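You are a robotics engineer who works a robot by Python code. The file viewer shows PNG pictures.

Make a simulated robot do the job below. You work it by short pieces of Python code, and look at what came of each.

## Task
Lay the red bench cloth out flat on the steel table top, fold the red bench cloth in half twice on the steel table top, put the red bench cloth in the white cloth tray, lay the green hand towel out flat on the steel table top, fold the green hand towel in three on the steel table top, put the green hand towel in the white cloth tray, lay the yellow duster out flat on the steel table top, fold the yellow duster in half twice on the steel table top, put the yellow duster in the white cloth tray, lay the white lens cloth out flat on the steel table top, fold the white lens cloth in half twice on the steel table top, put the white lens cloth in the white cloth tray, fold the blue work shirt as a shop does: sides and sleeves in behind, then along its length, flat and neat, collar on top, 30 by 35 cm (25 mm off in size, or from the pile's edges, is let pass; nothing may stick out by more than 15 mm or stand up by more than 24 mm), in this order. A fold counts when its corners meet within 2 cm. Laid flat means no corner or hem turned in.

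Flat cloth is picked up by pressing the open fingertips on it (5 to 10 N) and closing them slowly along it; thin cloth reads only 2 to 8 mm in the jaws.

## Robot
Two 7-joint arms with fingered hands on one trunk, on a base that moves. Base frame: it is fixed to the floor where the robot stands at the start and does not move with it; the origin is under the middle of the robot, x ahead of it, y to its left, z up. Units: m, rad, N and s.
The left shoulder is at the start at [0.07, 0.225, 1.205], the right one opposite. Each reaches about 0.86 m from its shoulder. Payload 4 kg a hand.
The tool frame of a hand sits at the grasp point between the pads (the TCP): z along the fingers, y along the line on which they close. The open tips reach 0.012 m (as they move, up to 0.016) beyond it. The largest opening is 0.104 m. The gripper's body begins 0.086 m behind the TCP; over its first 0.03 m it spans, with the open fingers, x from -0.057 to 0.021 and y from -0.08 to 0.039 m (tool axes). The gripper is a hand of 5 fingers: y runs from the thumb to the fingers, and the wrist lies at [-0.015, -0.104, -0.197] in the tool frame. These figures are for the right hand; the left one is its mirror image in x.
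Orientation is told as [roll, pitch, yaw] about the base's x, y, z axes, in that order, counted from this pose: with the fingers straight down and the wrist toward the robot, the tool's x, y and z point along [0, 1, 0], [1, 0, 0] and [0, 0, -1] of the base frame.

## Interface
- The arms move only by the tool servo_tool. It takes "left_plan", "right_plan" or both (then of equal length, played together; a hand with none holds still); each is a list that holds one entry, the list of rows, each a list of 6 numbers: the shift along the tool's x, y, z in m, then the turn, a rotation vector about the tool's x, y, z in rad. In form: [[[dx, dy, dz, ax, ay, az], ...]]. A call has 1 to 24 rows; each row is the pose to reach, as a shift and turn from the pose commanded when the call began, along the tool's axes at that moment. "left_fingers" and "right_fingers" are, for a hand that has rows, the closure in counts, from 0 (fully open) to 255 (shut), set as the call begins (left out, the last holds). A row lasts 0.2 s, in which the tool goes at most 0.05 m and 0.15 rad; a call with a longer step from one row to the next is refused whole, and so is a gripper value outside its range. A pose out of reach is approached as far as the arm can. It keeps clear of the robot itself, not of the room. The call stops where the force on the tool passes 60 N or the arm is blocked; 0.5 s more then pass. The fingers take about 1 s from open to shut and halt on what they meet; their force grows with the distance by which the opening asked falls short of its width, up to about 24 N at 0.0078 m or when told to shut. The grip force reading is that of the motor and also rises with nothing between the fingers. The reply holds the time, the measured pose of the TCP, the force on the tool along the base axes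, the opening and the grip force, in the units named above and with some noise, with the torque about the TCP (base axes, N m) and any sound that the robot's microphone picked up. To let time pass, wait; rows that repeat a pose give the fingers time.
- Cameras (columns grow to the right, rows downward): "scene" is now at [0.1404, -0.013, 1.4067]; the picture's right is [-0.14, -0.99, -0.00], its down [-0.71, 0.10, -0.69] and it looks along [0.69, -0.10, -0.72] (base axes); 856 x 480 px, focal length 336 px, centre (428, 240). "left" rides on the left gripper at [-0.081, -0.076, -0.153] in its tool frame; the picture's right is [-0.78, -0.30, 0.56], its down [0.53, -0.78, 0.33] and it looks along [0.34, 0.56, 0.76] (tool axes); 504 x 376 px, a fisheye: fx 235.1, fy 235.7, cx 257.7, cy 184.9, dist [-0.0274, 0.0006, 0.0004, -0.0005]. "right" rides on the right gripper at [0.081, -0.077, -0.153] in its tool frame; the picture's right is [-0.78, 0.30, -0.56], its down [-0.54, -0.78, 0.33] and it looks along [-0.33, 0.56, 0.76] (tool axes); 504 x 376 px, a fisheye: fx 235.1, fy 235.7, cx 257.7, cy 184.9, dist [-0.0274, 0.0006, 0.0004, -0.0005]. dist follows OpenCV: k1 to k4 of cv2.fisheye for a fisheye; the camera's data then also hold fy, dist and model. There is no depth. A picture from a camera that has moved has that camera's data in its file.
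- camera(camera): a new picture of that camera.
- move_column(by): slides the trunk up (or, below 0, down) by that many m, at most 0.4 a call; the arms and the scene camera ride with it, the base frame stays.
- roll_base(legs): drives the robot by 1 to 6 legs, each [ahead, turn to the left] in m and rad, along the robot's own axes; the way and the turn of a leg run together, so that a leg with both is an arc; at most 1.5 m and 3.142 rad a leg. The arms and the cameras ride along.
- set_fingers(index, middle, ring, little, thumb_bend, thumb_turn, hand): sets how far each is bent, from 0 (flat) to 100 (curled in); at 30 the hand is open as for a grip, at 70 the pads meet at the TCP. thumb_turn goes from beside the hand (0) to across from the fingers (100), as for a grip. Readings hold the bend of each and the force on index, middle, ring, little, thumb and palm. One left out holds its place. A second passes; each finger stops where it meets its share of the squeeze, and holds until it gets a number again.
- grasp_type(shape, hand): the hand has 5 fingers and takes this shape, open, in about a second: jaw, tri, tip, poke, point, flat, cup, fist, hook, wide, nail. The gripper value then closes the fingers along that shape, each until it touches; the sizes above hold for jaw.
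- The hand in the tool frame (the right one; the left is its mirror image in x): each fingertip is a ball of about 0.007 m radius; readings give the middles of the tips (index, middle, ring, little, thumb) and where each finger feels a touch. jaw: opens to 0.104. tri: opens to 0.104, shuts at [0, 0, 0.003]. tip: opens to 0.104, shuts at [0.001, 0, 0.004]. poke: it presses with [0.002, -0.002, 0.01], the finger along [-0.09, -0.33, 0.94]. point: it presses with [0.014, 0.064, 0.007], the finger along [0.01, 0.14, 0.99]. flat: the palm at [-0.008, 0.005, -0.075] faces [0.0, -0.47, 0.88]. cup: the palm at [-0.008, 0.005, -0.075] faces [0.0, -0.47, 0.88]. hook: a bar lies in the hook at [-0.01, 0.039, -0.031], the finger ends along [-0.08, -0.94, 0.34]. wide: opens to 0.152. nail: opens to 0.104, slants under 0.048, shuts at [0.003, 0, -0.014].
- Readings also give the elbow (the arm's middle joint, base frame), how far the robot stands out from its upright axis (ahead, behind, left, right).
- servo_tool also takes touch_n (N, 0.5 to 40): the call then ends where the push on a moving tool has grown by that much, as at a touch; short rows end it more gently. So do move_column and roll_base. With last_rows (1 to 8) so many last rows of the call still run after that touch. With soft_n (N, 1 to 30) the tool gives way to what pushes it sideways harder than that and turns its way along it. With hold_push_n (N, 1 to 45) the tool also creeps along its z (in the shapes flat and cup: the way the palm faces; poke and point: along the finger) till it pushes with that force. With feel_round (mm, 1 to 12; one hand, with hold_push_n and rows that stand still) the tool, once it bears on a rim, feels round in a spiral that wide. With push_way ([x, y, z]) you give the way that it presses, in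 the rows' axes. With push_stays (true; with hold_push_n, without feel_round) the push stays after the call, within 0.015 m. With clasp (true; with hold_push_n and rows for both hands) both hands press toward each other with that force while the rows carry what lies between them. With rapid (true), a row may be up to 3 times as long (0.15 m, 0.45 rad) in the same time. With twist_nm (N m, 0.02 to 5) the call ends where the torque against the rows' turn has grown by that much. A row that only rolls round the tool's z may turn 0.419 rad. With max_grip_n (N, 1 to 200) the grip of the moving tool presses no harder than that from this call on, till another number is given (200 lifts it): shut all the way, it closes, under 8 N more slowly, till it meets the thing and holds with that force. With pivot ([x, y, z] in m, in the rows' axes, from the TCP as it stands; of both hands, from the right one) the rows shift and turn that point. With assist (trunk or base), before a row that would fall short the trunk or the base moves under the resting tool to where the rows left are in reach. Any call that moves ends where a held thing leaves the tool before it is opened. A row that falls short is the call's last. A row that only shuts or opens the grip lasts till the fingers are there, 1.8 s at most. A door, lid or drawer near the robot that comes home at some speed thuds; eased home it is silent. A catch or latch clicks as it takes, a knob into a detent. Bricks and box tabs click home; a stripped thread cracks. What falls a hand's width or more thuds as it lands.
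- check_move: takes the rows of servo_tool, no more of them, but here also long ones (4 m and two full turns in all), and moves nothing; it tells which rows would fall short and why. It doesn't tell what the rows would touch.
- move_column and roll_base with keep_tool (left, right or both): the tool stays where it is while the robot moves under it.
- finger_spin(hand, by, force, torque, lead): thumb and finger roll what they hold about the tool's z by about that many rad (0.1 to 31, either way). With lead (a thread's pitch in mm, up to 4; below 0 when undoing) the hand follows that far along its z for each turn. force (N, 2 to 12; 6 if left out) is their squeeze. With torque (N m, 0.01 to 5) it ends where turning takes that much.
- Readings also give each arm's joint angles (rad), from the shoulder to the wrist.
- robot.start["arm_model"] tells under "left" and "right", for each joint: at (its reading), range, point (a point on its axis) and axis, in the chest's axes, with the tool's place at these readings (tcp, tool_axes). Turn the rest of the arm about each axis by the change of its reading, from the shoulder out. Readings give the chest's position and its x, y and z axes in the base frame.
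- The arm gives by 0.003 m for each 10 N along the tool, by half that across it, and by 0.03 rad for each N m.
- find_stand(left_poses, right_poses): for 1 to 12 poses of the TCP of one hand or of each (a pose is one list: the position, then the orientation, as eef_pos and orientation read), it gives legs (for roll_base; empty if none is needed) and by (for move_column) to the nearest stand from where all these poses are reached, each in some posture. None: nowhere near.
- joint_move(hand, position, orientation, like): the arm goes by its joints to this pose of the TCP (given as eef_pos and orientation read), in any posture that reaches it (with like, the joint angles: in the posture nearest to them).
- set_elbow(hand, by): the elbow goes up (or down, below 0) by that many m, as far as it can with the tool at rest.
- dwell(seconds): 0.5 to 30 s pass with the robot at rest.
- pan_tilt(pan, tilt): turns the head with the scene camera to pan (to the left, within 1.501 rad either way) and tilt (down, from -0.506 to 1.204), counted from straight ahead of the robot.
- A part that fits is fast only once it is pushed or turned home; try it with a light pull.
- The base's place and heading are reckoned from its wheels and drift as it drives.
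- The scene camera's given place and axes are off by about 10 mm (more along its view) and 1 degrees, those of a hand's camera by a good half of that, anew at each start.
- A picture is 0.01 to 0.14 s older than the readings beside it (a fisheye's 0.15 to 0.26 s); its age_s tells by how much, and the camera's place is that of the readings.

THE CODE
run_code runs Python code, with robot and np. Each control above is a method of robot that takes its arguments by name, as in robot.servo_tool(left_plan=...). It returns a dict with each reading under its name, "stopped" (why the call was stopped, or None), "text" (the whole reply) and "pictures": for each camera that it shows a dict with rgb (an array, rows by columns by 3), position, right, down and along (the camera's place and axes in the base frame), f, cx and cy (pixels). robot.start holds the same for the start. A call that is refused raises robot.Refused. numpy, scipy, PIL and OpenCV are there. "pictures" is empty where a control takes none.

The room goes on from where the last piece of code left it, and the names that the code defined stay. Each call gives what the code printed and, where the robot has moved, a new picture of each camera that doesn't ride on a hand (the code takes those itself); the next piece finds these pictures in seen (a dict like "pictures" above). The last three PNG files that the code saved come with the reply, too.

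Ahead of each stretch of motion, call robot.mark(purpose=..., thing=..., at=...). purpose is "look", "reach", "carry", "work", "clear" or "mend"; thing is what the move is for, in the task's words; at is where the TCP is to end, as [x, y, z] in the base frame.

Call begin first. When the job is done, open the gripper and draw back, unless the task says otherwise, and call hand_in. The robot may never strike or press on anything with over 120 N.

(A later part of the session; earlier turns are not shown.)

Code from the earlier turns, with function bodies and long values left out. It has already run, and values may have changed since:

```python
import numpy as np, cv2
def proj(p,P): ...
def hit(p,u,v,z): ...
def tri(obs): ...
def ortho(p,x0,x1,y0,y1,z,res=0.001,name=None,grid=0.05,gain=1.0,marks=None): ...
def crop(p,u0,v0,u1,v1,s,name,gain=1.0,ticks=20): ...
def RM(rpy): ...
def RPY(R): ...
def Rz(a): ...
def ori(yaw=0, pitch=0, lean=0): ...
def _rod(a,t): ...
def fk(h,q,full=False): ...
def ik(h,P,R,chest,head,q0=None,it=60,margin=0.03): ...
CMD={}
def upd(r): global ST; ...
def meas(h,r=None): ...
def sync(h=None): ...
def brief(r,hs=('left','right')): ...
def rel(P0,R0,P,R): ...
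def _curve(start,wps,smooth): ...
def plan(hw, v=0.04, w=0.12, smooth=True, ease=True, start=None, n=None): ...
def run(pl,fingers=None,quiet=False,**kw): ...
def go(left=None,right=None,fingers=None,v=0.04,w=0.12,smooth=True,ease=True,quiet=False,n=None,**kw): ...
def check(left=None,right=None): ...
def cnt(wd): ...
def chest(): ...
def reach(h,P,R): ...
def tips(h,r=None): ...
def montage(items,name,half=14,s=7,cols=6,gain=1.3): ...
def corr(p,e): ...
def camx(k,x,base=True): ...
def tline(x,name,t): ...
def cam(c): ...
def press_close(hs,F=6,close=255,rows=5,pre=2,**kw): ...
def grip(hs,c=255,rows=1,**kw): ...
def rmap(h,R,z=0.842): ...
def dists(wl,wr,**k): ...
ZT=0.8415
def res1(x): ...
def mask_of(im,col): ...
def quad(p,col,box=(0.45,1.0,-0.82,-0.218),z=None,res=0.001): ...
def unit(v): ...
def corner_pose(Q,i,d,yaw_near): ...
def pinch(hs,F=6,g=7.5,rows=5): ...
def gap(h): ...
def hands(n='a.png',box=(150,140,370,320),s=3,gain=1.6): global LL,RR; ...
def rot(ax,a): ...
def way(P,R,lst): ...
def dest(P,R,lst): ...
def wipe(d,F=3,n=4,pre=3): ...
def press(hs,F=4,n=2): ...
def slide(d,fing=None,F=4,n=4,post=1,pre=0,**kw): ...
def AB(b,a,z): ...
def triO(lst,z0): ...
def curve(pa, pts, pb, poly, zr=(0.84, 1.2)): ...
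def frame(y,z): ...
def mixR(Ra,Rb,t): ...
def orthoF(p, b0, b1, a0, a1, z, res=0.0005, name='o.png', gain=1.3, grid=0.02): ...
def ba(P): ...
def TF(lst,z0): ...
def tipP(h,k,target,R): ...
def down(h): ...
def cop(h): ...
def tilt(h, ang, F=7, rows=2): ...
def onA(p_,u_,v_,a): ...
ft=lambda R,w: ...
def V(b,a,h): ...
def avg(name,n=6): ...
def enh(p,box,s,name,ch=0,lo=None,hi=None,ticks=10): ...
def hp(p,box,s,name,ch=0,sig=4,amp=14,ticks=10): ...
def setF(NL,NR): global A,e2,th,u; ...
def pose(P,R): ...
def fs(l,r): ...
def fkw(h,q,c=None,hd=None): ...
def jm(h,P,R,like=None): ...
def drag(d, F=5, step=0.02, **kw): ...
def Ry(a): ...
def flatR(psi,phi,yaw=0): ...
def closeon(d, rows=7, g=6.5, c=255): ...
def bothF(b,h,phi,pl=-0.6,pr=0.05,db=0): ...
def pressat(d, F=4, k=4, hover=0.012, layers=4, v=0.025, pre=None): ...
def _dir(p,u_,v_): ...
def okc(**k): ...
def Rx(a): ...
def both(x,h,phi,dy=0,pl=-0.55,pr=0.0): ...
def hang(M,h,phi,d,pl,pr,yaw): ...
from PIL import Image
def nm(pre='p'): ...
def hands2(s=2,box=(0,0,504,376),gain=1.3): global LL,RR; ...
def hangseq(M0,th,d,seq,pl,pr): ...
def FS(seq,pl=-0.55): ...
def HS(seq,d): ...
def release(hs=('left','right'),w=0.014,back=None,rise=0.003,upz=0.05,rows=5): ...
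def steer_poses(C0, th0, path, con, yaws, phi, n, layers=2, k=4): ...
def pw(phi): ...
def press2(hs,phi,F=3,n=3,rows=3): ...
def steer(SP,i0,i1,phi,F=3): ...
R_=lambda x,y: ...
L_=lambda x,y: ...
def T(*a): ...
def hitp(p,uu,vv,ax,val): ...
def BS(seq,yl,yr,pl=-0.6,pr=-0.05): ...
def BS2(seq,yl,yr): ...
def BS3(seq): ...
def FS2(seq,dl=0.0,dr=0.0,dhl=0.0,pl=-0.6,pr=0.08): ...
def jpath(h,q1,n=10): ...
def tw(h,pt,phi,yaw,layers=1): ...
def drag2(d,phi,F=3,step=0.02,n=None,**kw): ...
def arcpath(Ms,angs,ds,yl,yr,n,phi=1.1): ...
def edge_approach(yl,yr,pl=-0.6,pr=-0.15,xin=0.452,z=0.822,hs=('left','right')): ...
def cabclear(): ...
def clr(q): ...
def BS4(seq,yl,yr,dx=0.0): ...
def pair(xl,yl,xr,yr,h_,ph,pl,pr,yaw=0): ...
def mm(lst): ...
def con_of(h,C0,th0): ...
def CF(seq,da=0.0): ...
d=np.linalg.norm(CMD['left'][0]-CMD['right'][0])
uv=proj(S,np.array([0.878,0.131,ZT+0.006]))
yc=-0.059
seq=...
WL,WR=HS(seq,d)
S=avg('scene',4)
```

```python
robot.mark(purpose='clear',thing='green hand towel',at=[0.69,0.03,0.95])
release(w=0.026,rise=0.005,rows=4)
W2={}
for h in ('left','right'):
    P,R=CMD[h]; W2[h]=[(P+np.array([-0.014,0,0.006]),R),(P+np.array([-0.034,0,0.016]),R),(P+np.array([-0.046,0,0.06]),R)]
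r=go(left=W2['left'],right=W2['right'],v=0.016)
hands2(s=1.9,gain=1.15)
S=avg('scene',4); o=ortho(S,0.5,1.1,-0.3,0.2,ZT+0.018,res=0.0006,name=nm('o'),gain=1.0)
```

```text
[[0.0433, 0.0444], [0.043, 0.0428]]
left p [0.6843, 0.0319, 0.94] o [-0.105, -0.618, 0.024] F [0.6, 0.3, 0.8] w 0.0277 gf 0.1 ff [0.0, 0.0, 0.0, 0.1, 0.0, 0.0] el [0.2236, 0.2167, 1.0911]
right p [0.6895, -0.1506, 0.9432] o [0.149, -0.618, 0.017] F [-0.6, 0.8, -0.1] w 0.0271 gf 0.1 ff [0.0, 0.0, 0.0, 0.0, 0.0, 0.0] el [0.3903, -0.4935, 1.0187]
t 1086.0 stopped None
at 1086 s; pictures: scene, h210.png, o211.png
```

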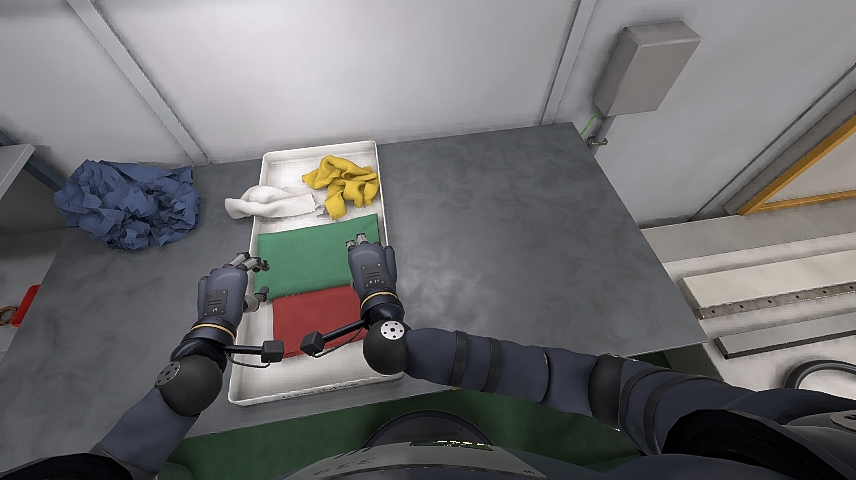

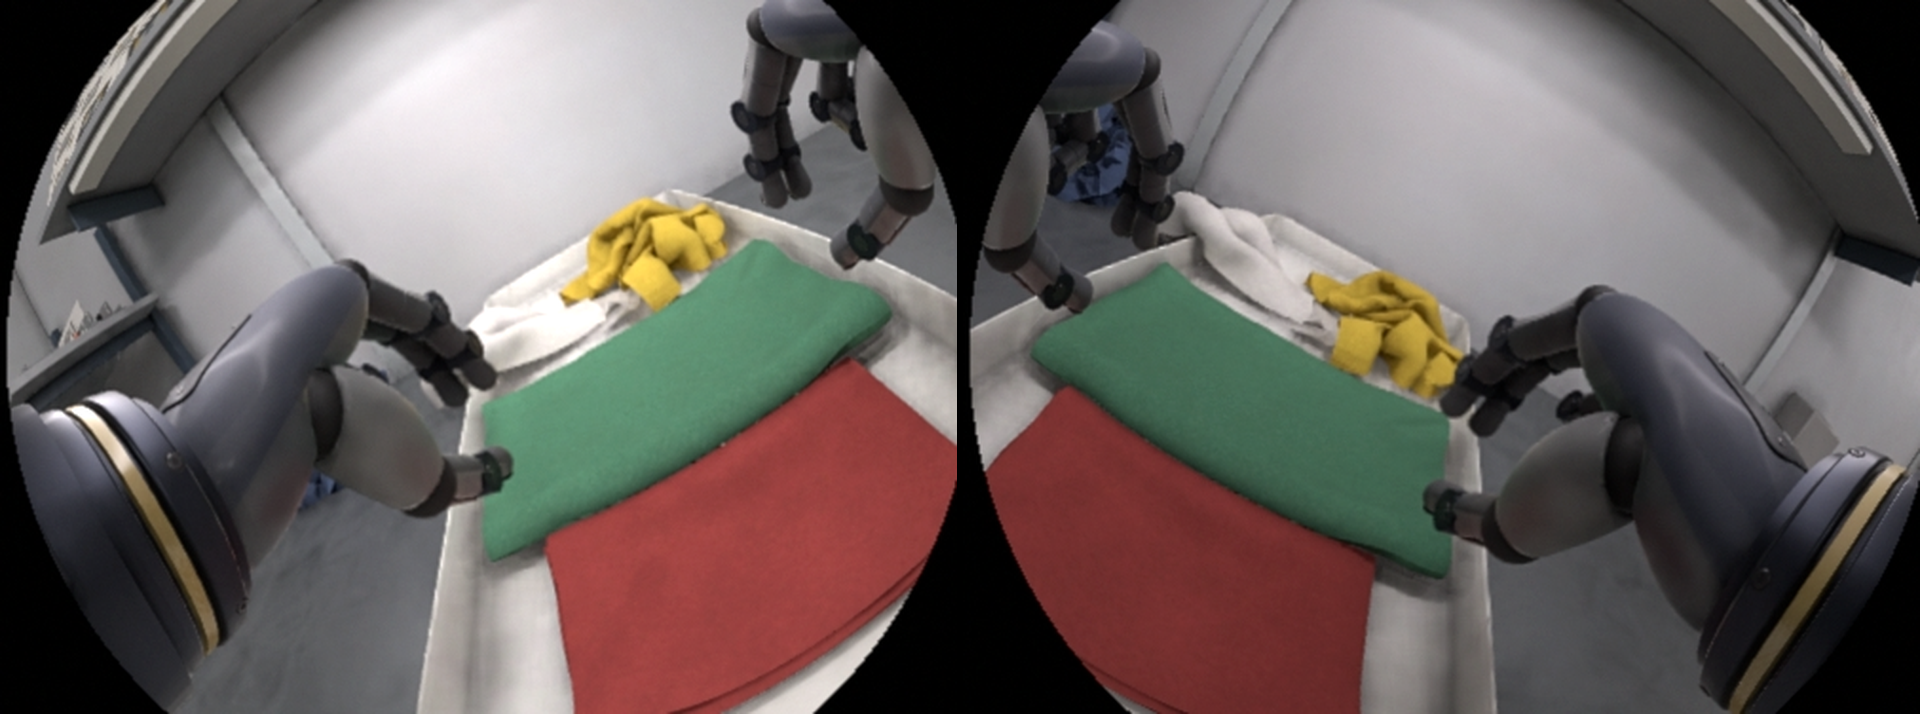

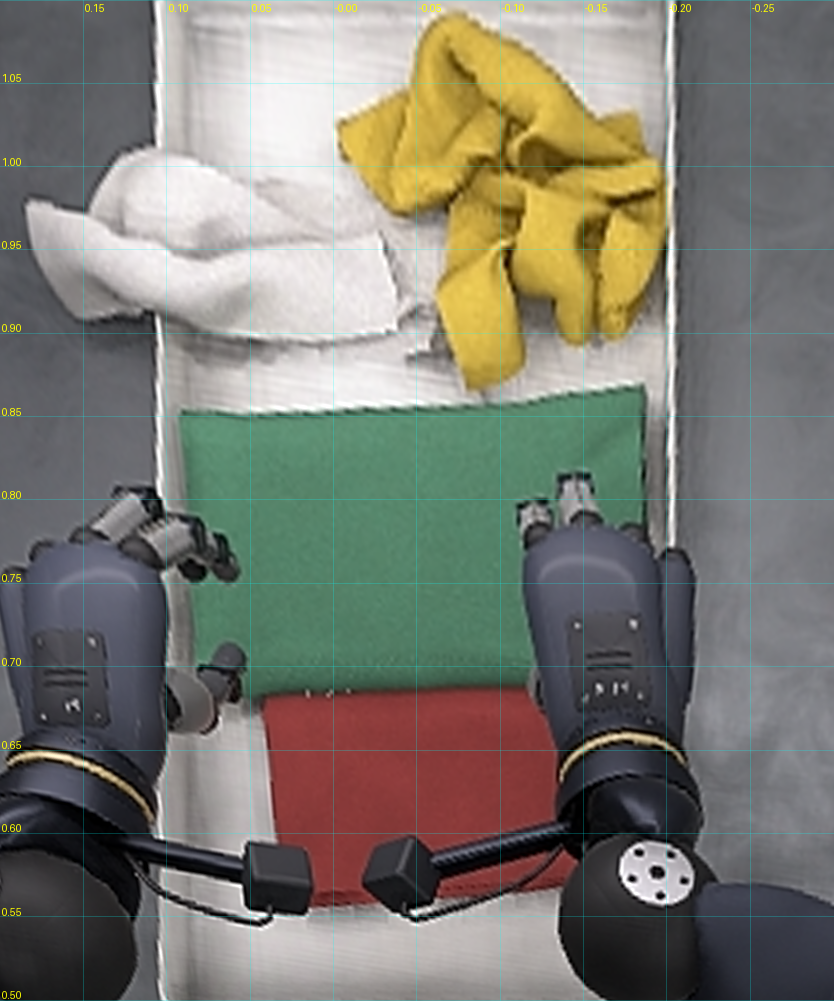

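```python
S=avg('scene',10); crop(S,215,140,395,235,10,nm('c'),gain=1.0)
L=avg('left',6); crop(L,280,90,400,175,12,nm('c'),gain=1.1)
Rr_=avg('right',6); crop(Rr_,170,125,275,215,12,nm('c'),gain=1.3)
```

```text
at 1086 s; pictures: c212.png, c213.png, c214.png
```

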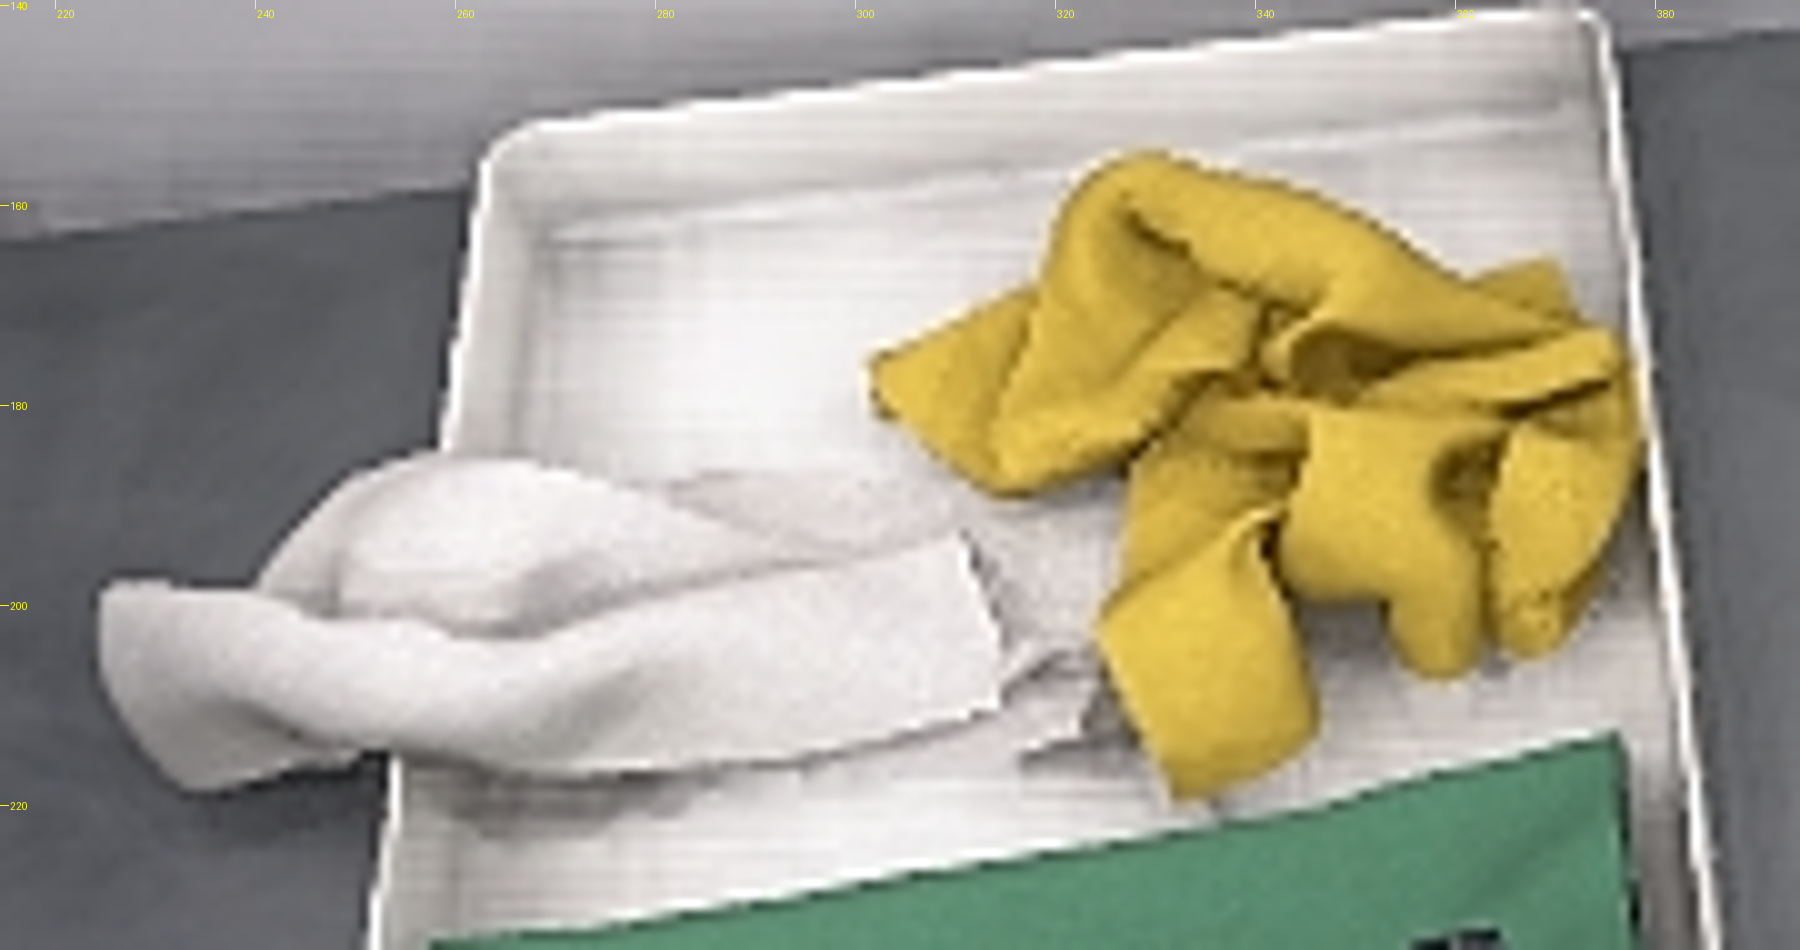

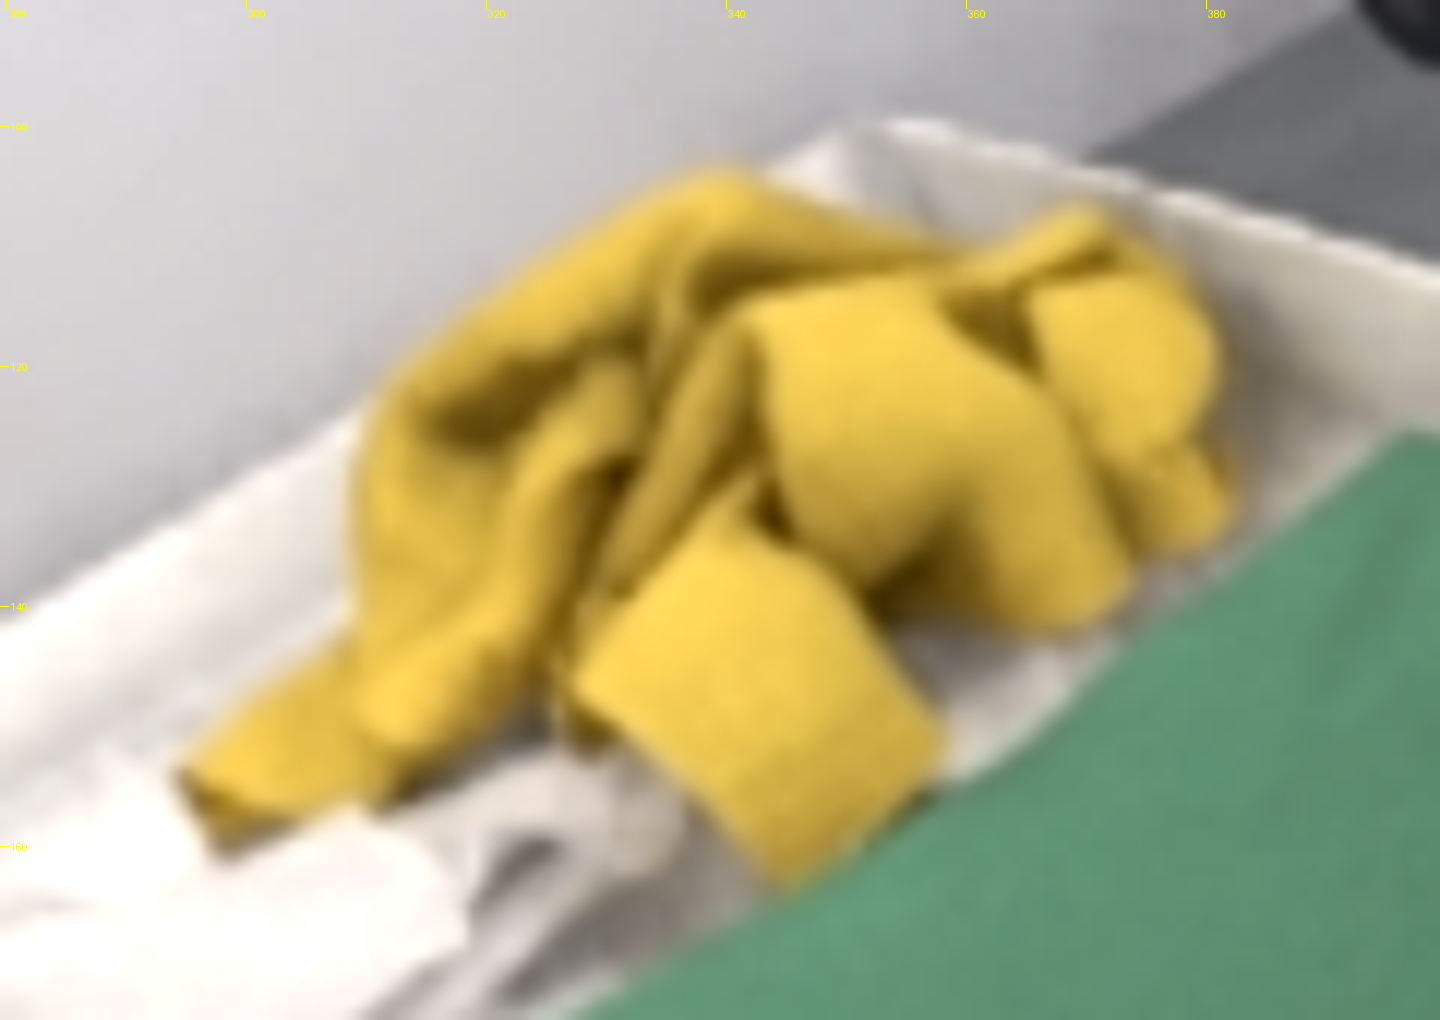

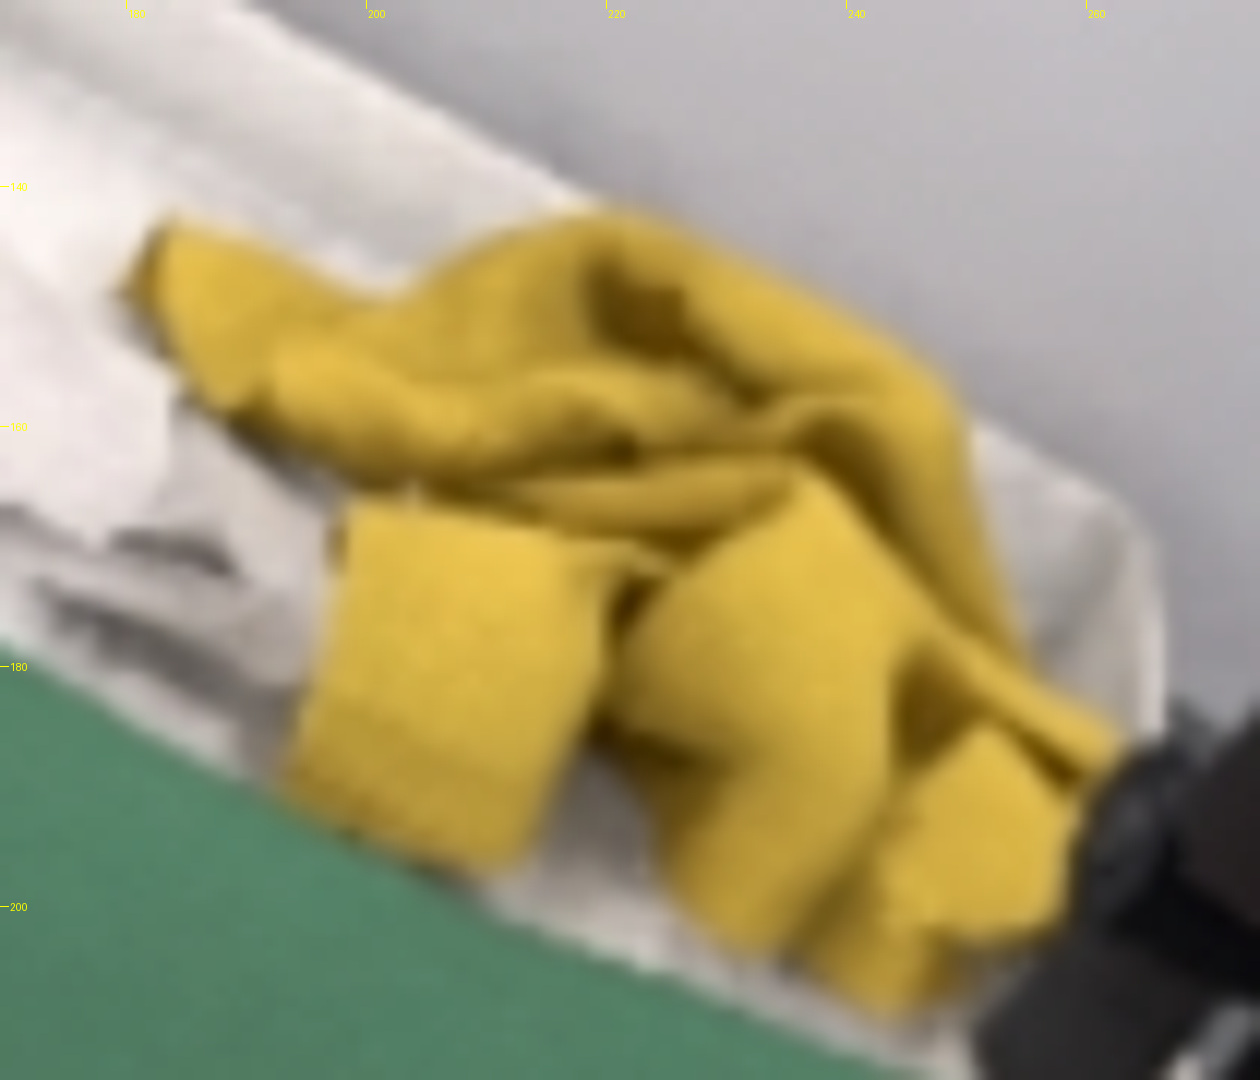

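```python
robot.mark(purpose='reach',thing='yellow duster',at=[0.93,-0.09,0.89])
WL=[(np.array([0.79,0.01,0.975]),flatR(-0.1,1.1,-0.1)),(np.array([0.925,-0.055,0.955]),flatR(0,1.35,-0.25))]
WR=[(np.array([0.75,-0.22,0.985]),flatR(0.1,1.0,0.25)),(np.array([0.86,-0.29,0.96]),flatR(0.0,1.05,0.6))]
print(okc(left=WL,right=WR))
r=go(left=WL,right=WR,fingers={'left':cnt(0.035),'right':cnt(0.035)})
L=avg('left',6); Rr_=avg('right',6); LL,RR=L,Rr_
Image.fromarray(L['rgb']).resize((1512,1128),Image.LANCZOS).save(nm('l'))
Image.fromarray(Rr_['rgb']).resize((1512,1128),Image.LANCZOS).save(nm('r'))
```

```text
True
left p [0.9285, -0.0548, 0.9567] o [0.0, -0.217, -0.248] F [0.9, -0.2, 0.1] w 0.0359 gf 0.1 ff [0.1, 0.1, 0.0, 0.1, 0.0, 0.1] el [0.5362, 0.1749, 1.1254]
right p [0.8582, -0.2914, 0.9593] o [0.008, -0.519, 0.597] F [-0.2, 0.7, -0.1] w 0.0348 gf 0.1 ff [0.0, 0.0, 0.0, 0.0, 0.1, 0.0] el [0.4986, -0.6249, 1.1621]
t 1088.2 stopped None
at 1088 s; pictures: scene, l215.png, r216.png
```

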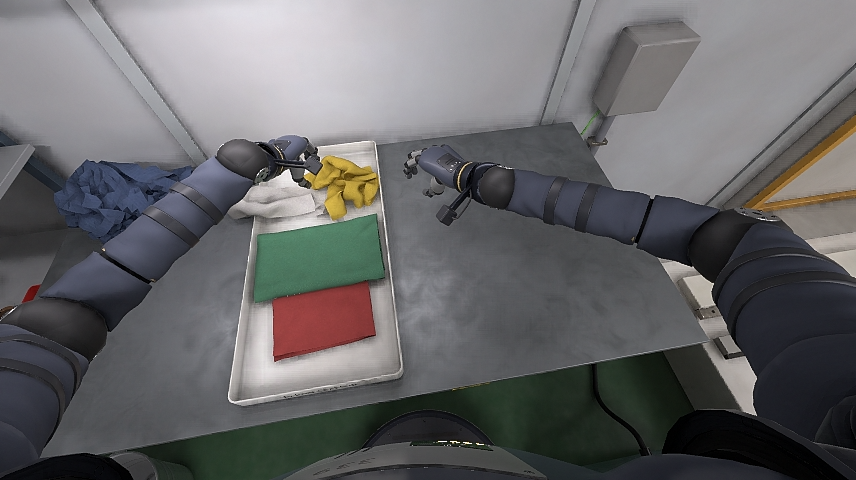

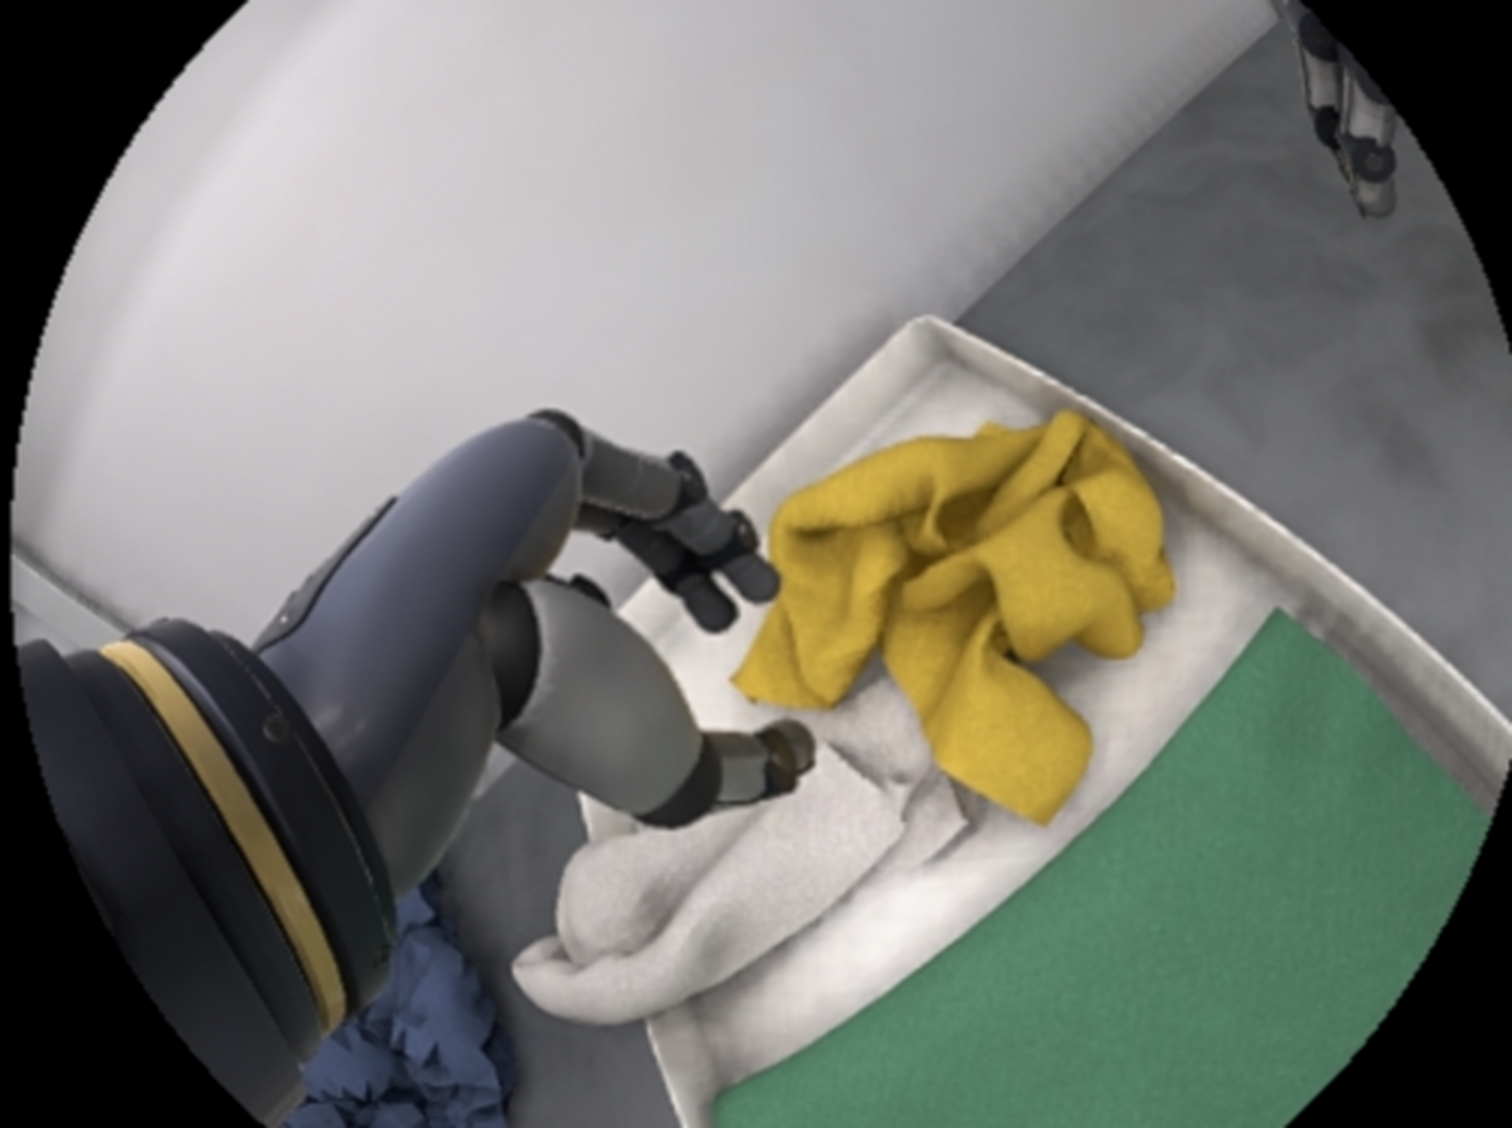

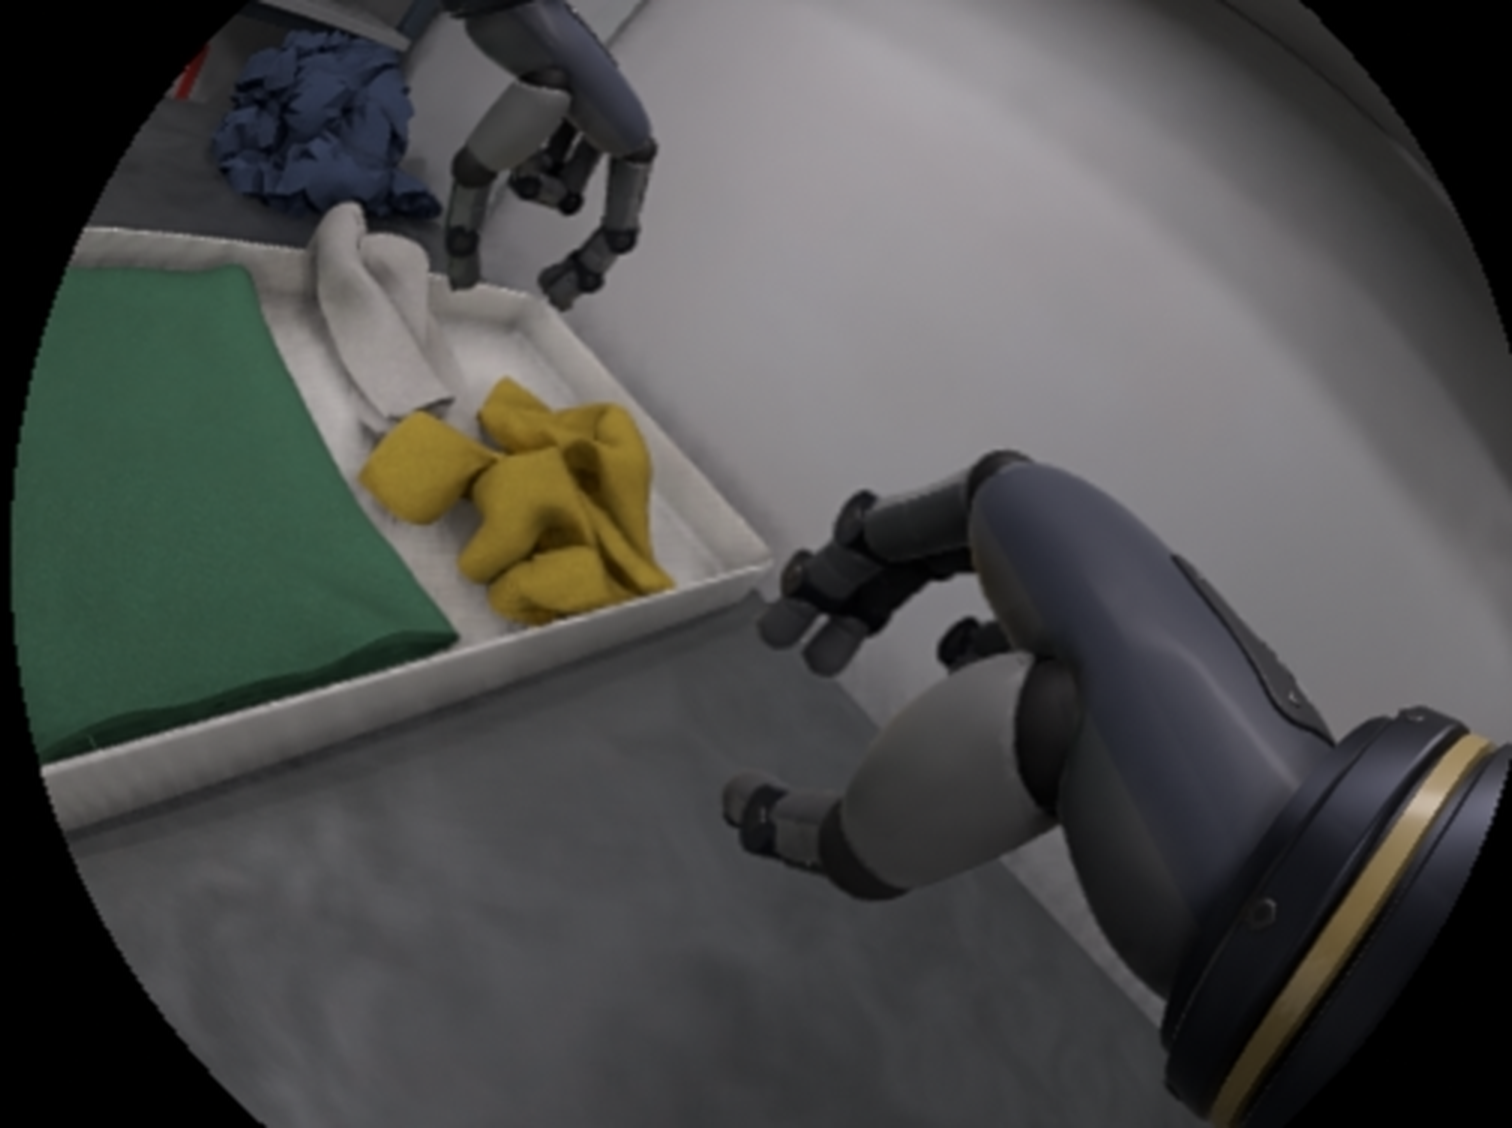

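```python
L=avg('left',12); Rr_=avg('right',12); LL,RR=L,Rr_
crop(L,235,125,405,285,9,nm('c'),gain=1.15)
crop(Rr_,110,115,235,215,12,nm('c'),gain=1.6)
crop(Rr_,0,190,170,270,9,nm('c'),gain=3.0)
```

```text
at 1088 s; pictures: c217.png, c218.png, c219.png
```

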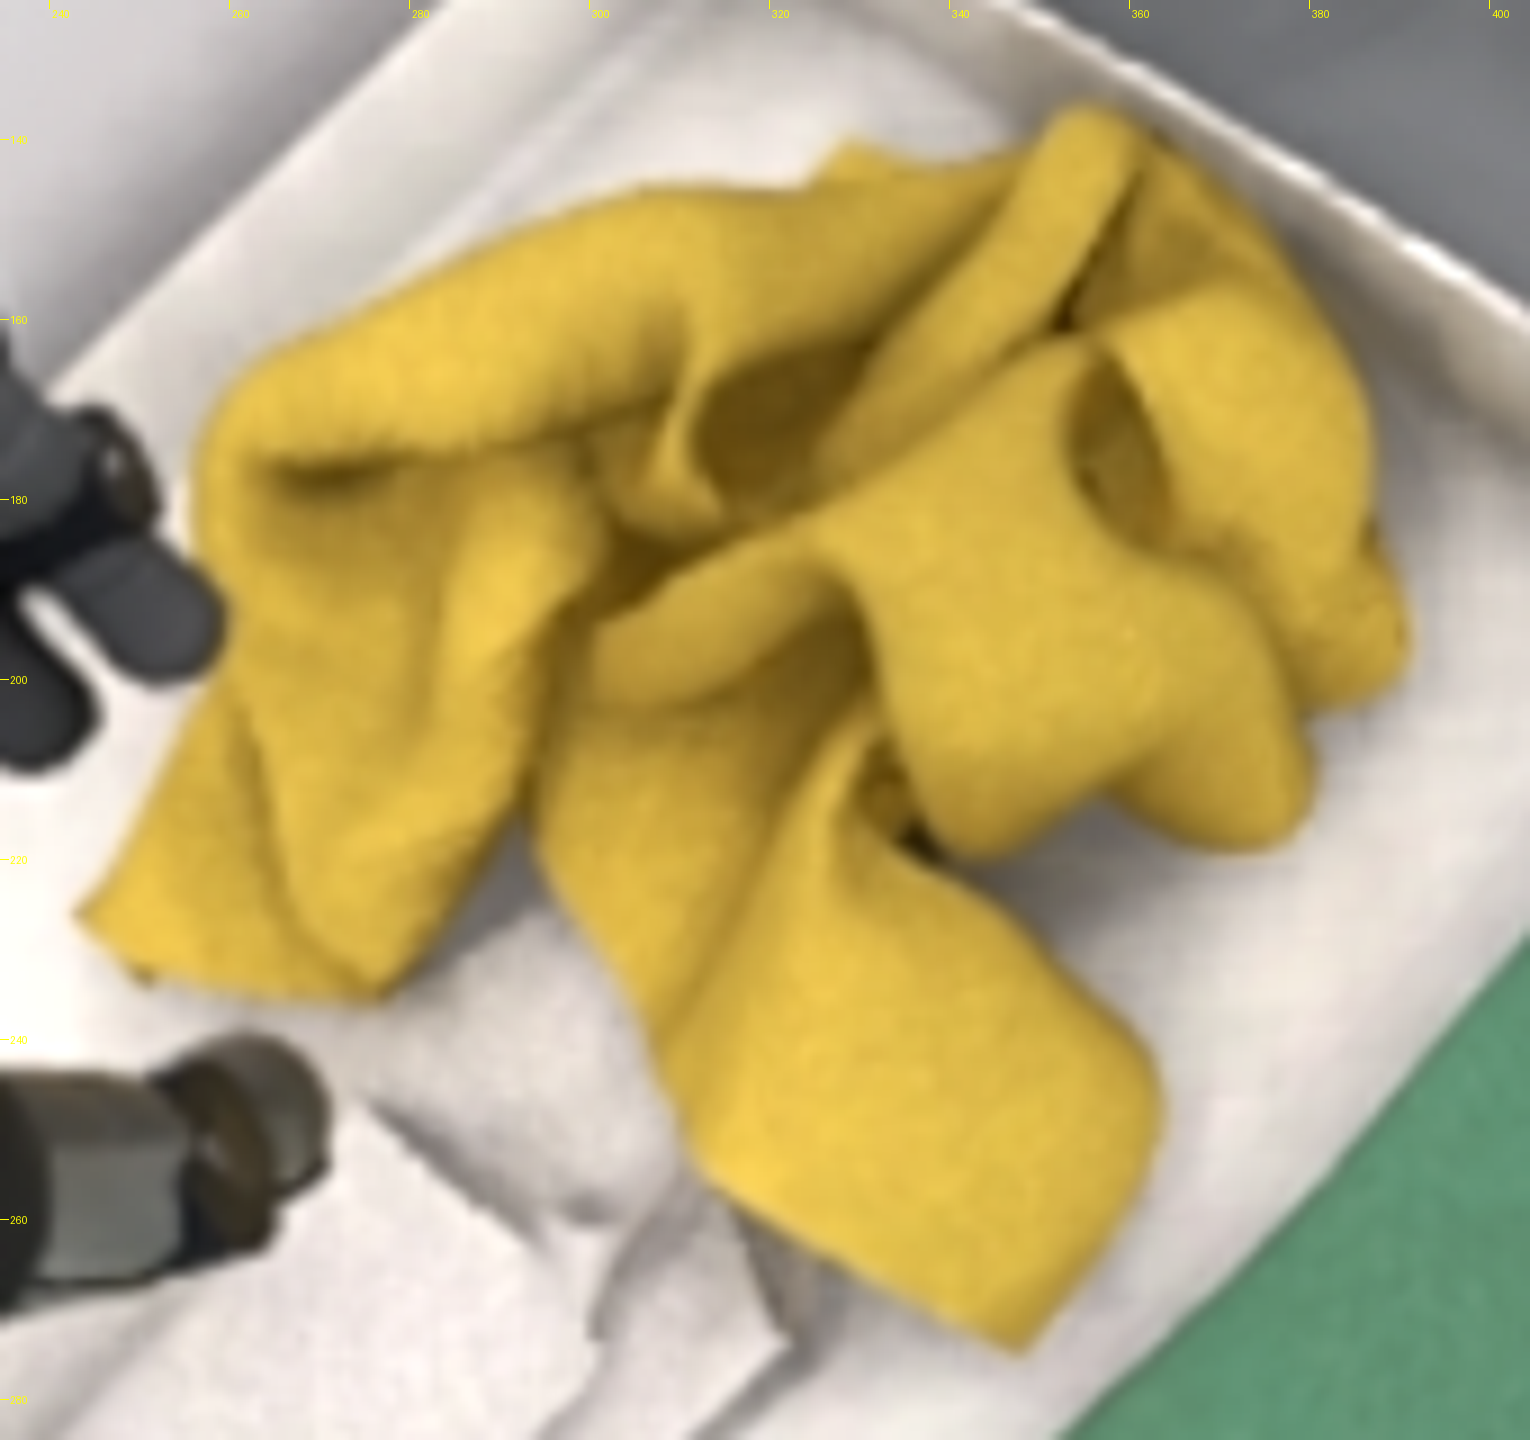

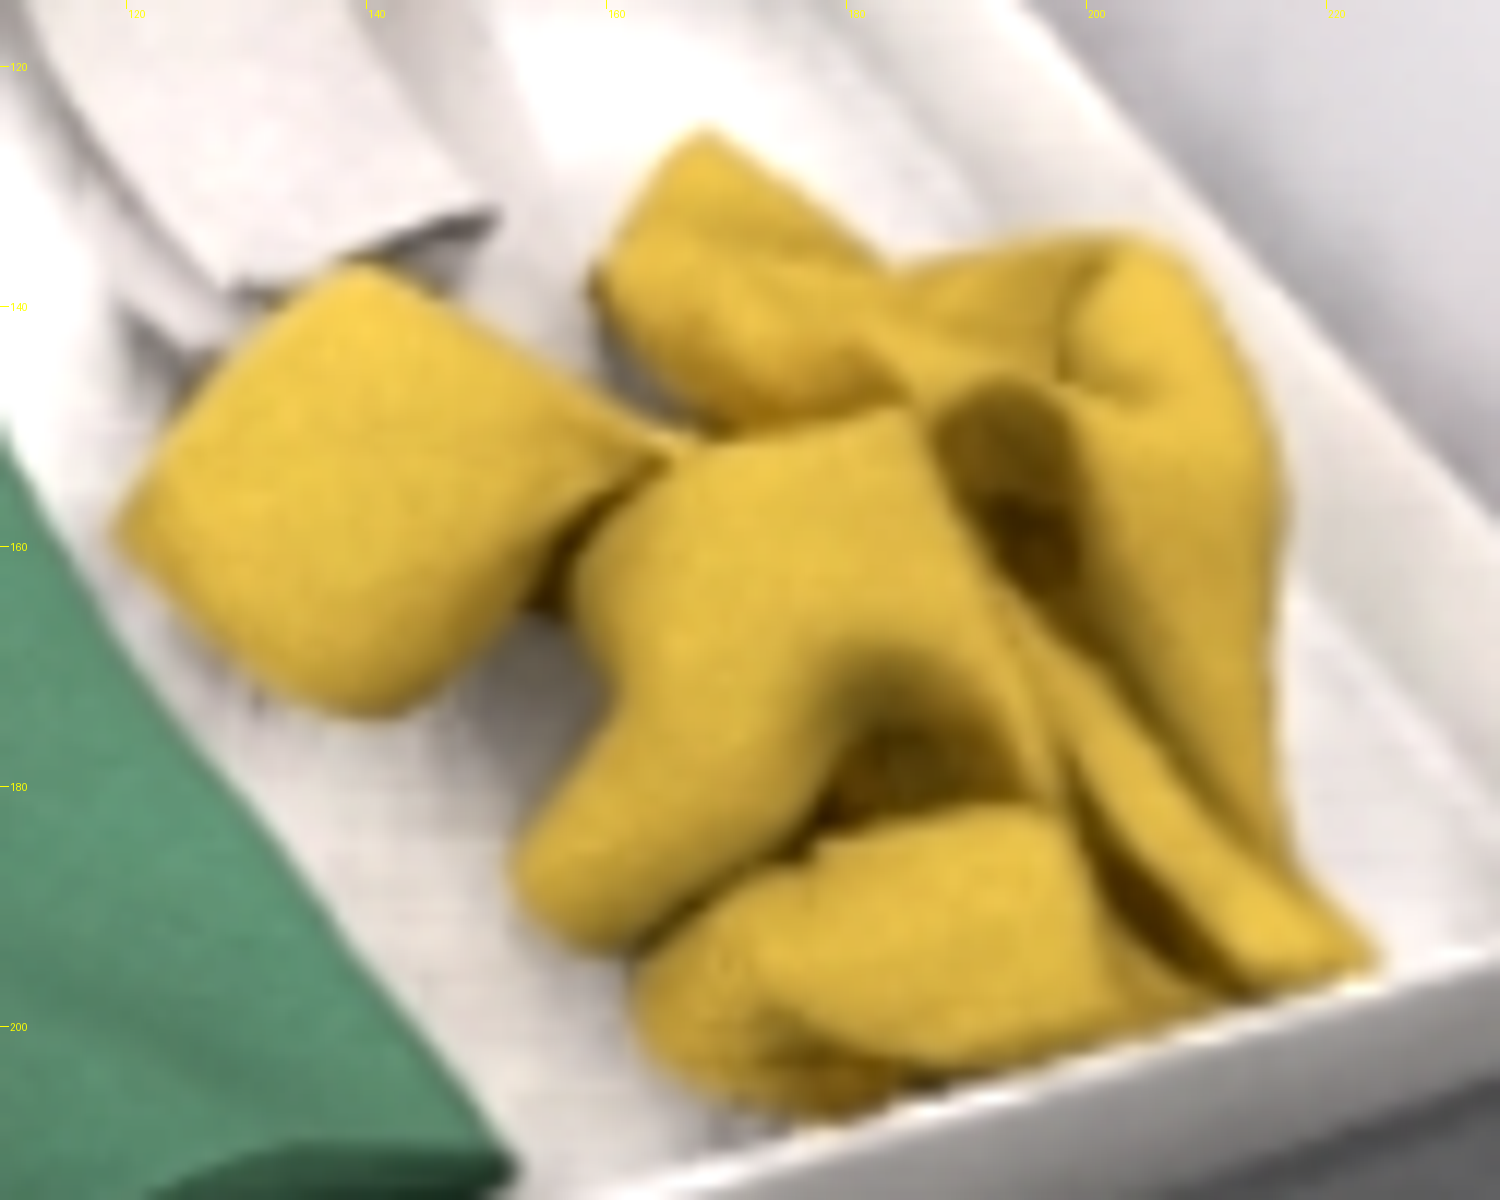

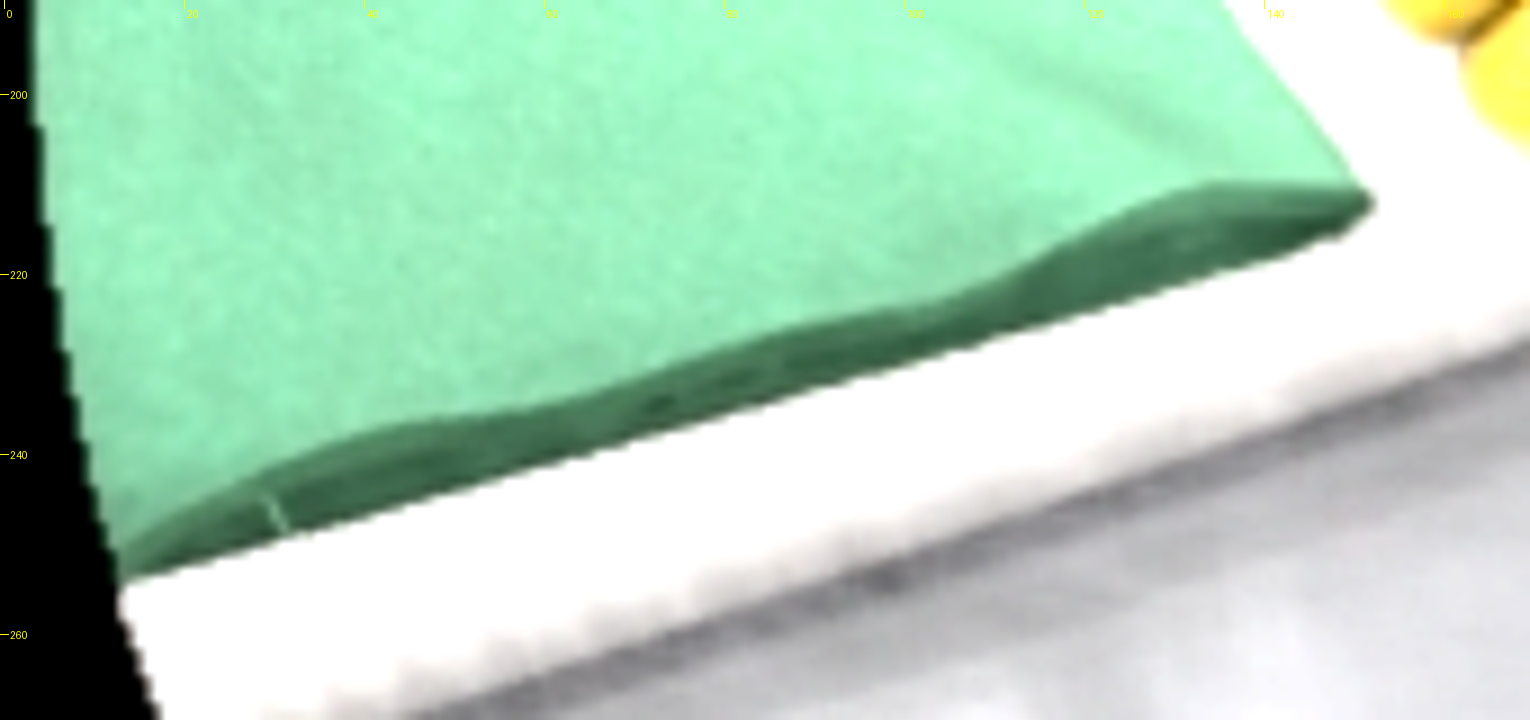

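```python
for uv in [(29,245),(31,248),(12,253),(152,212),(133,210)]:
    print(uv,hitp(Rr_,uv[0],uv[1],1,-0.187).round(4))
crop(Rr_,5,225,75,265,22,nm('c'),gain=3.2)
S=avg('scene',6); o=ortho(S,0.5,1.1,-0.3,0.2,ZT+0.018,res=0.0006,name=nm('o'),gain=1.0)
```

```text
(29, 245) [ 0.7128 -0.187   0.863 ]
(31, 248) [ 0.7144 -0.187   0.8573]
(12, 253) [ 0.6932 -0.187   0.8575]
(152, 212) [ 0.8636 -0.187   0.8645]
(133, 210) [ 0.8305 -0.187   0.878 ]
at 1088 s; pictures: c220.png, o221.png
```

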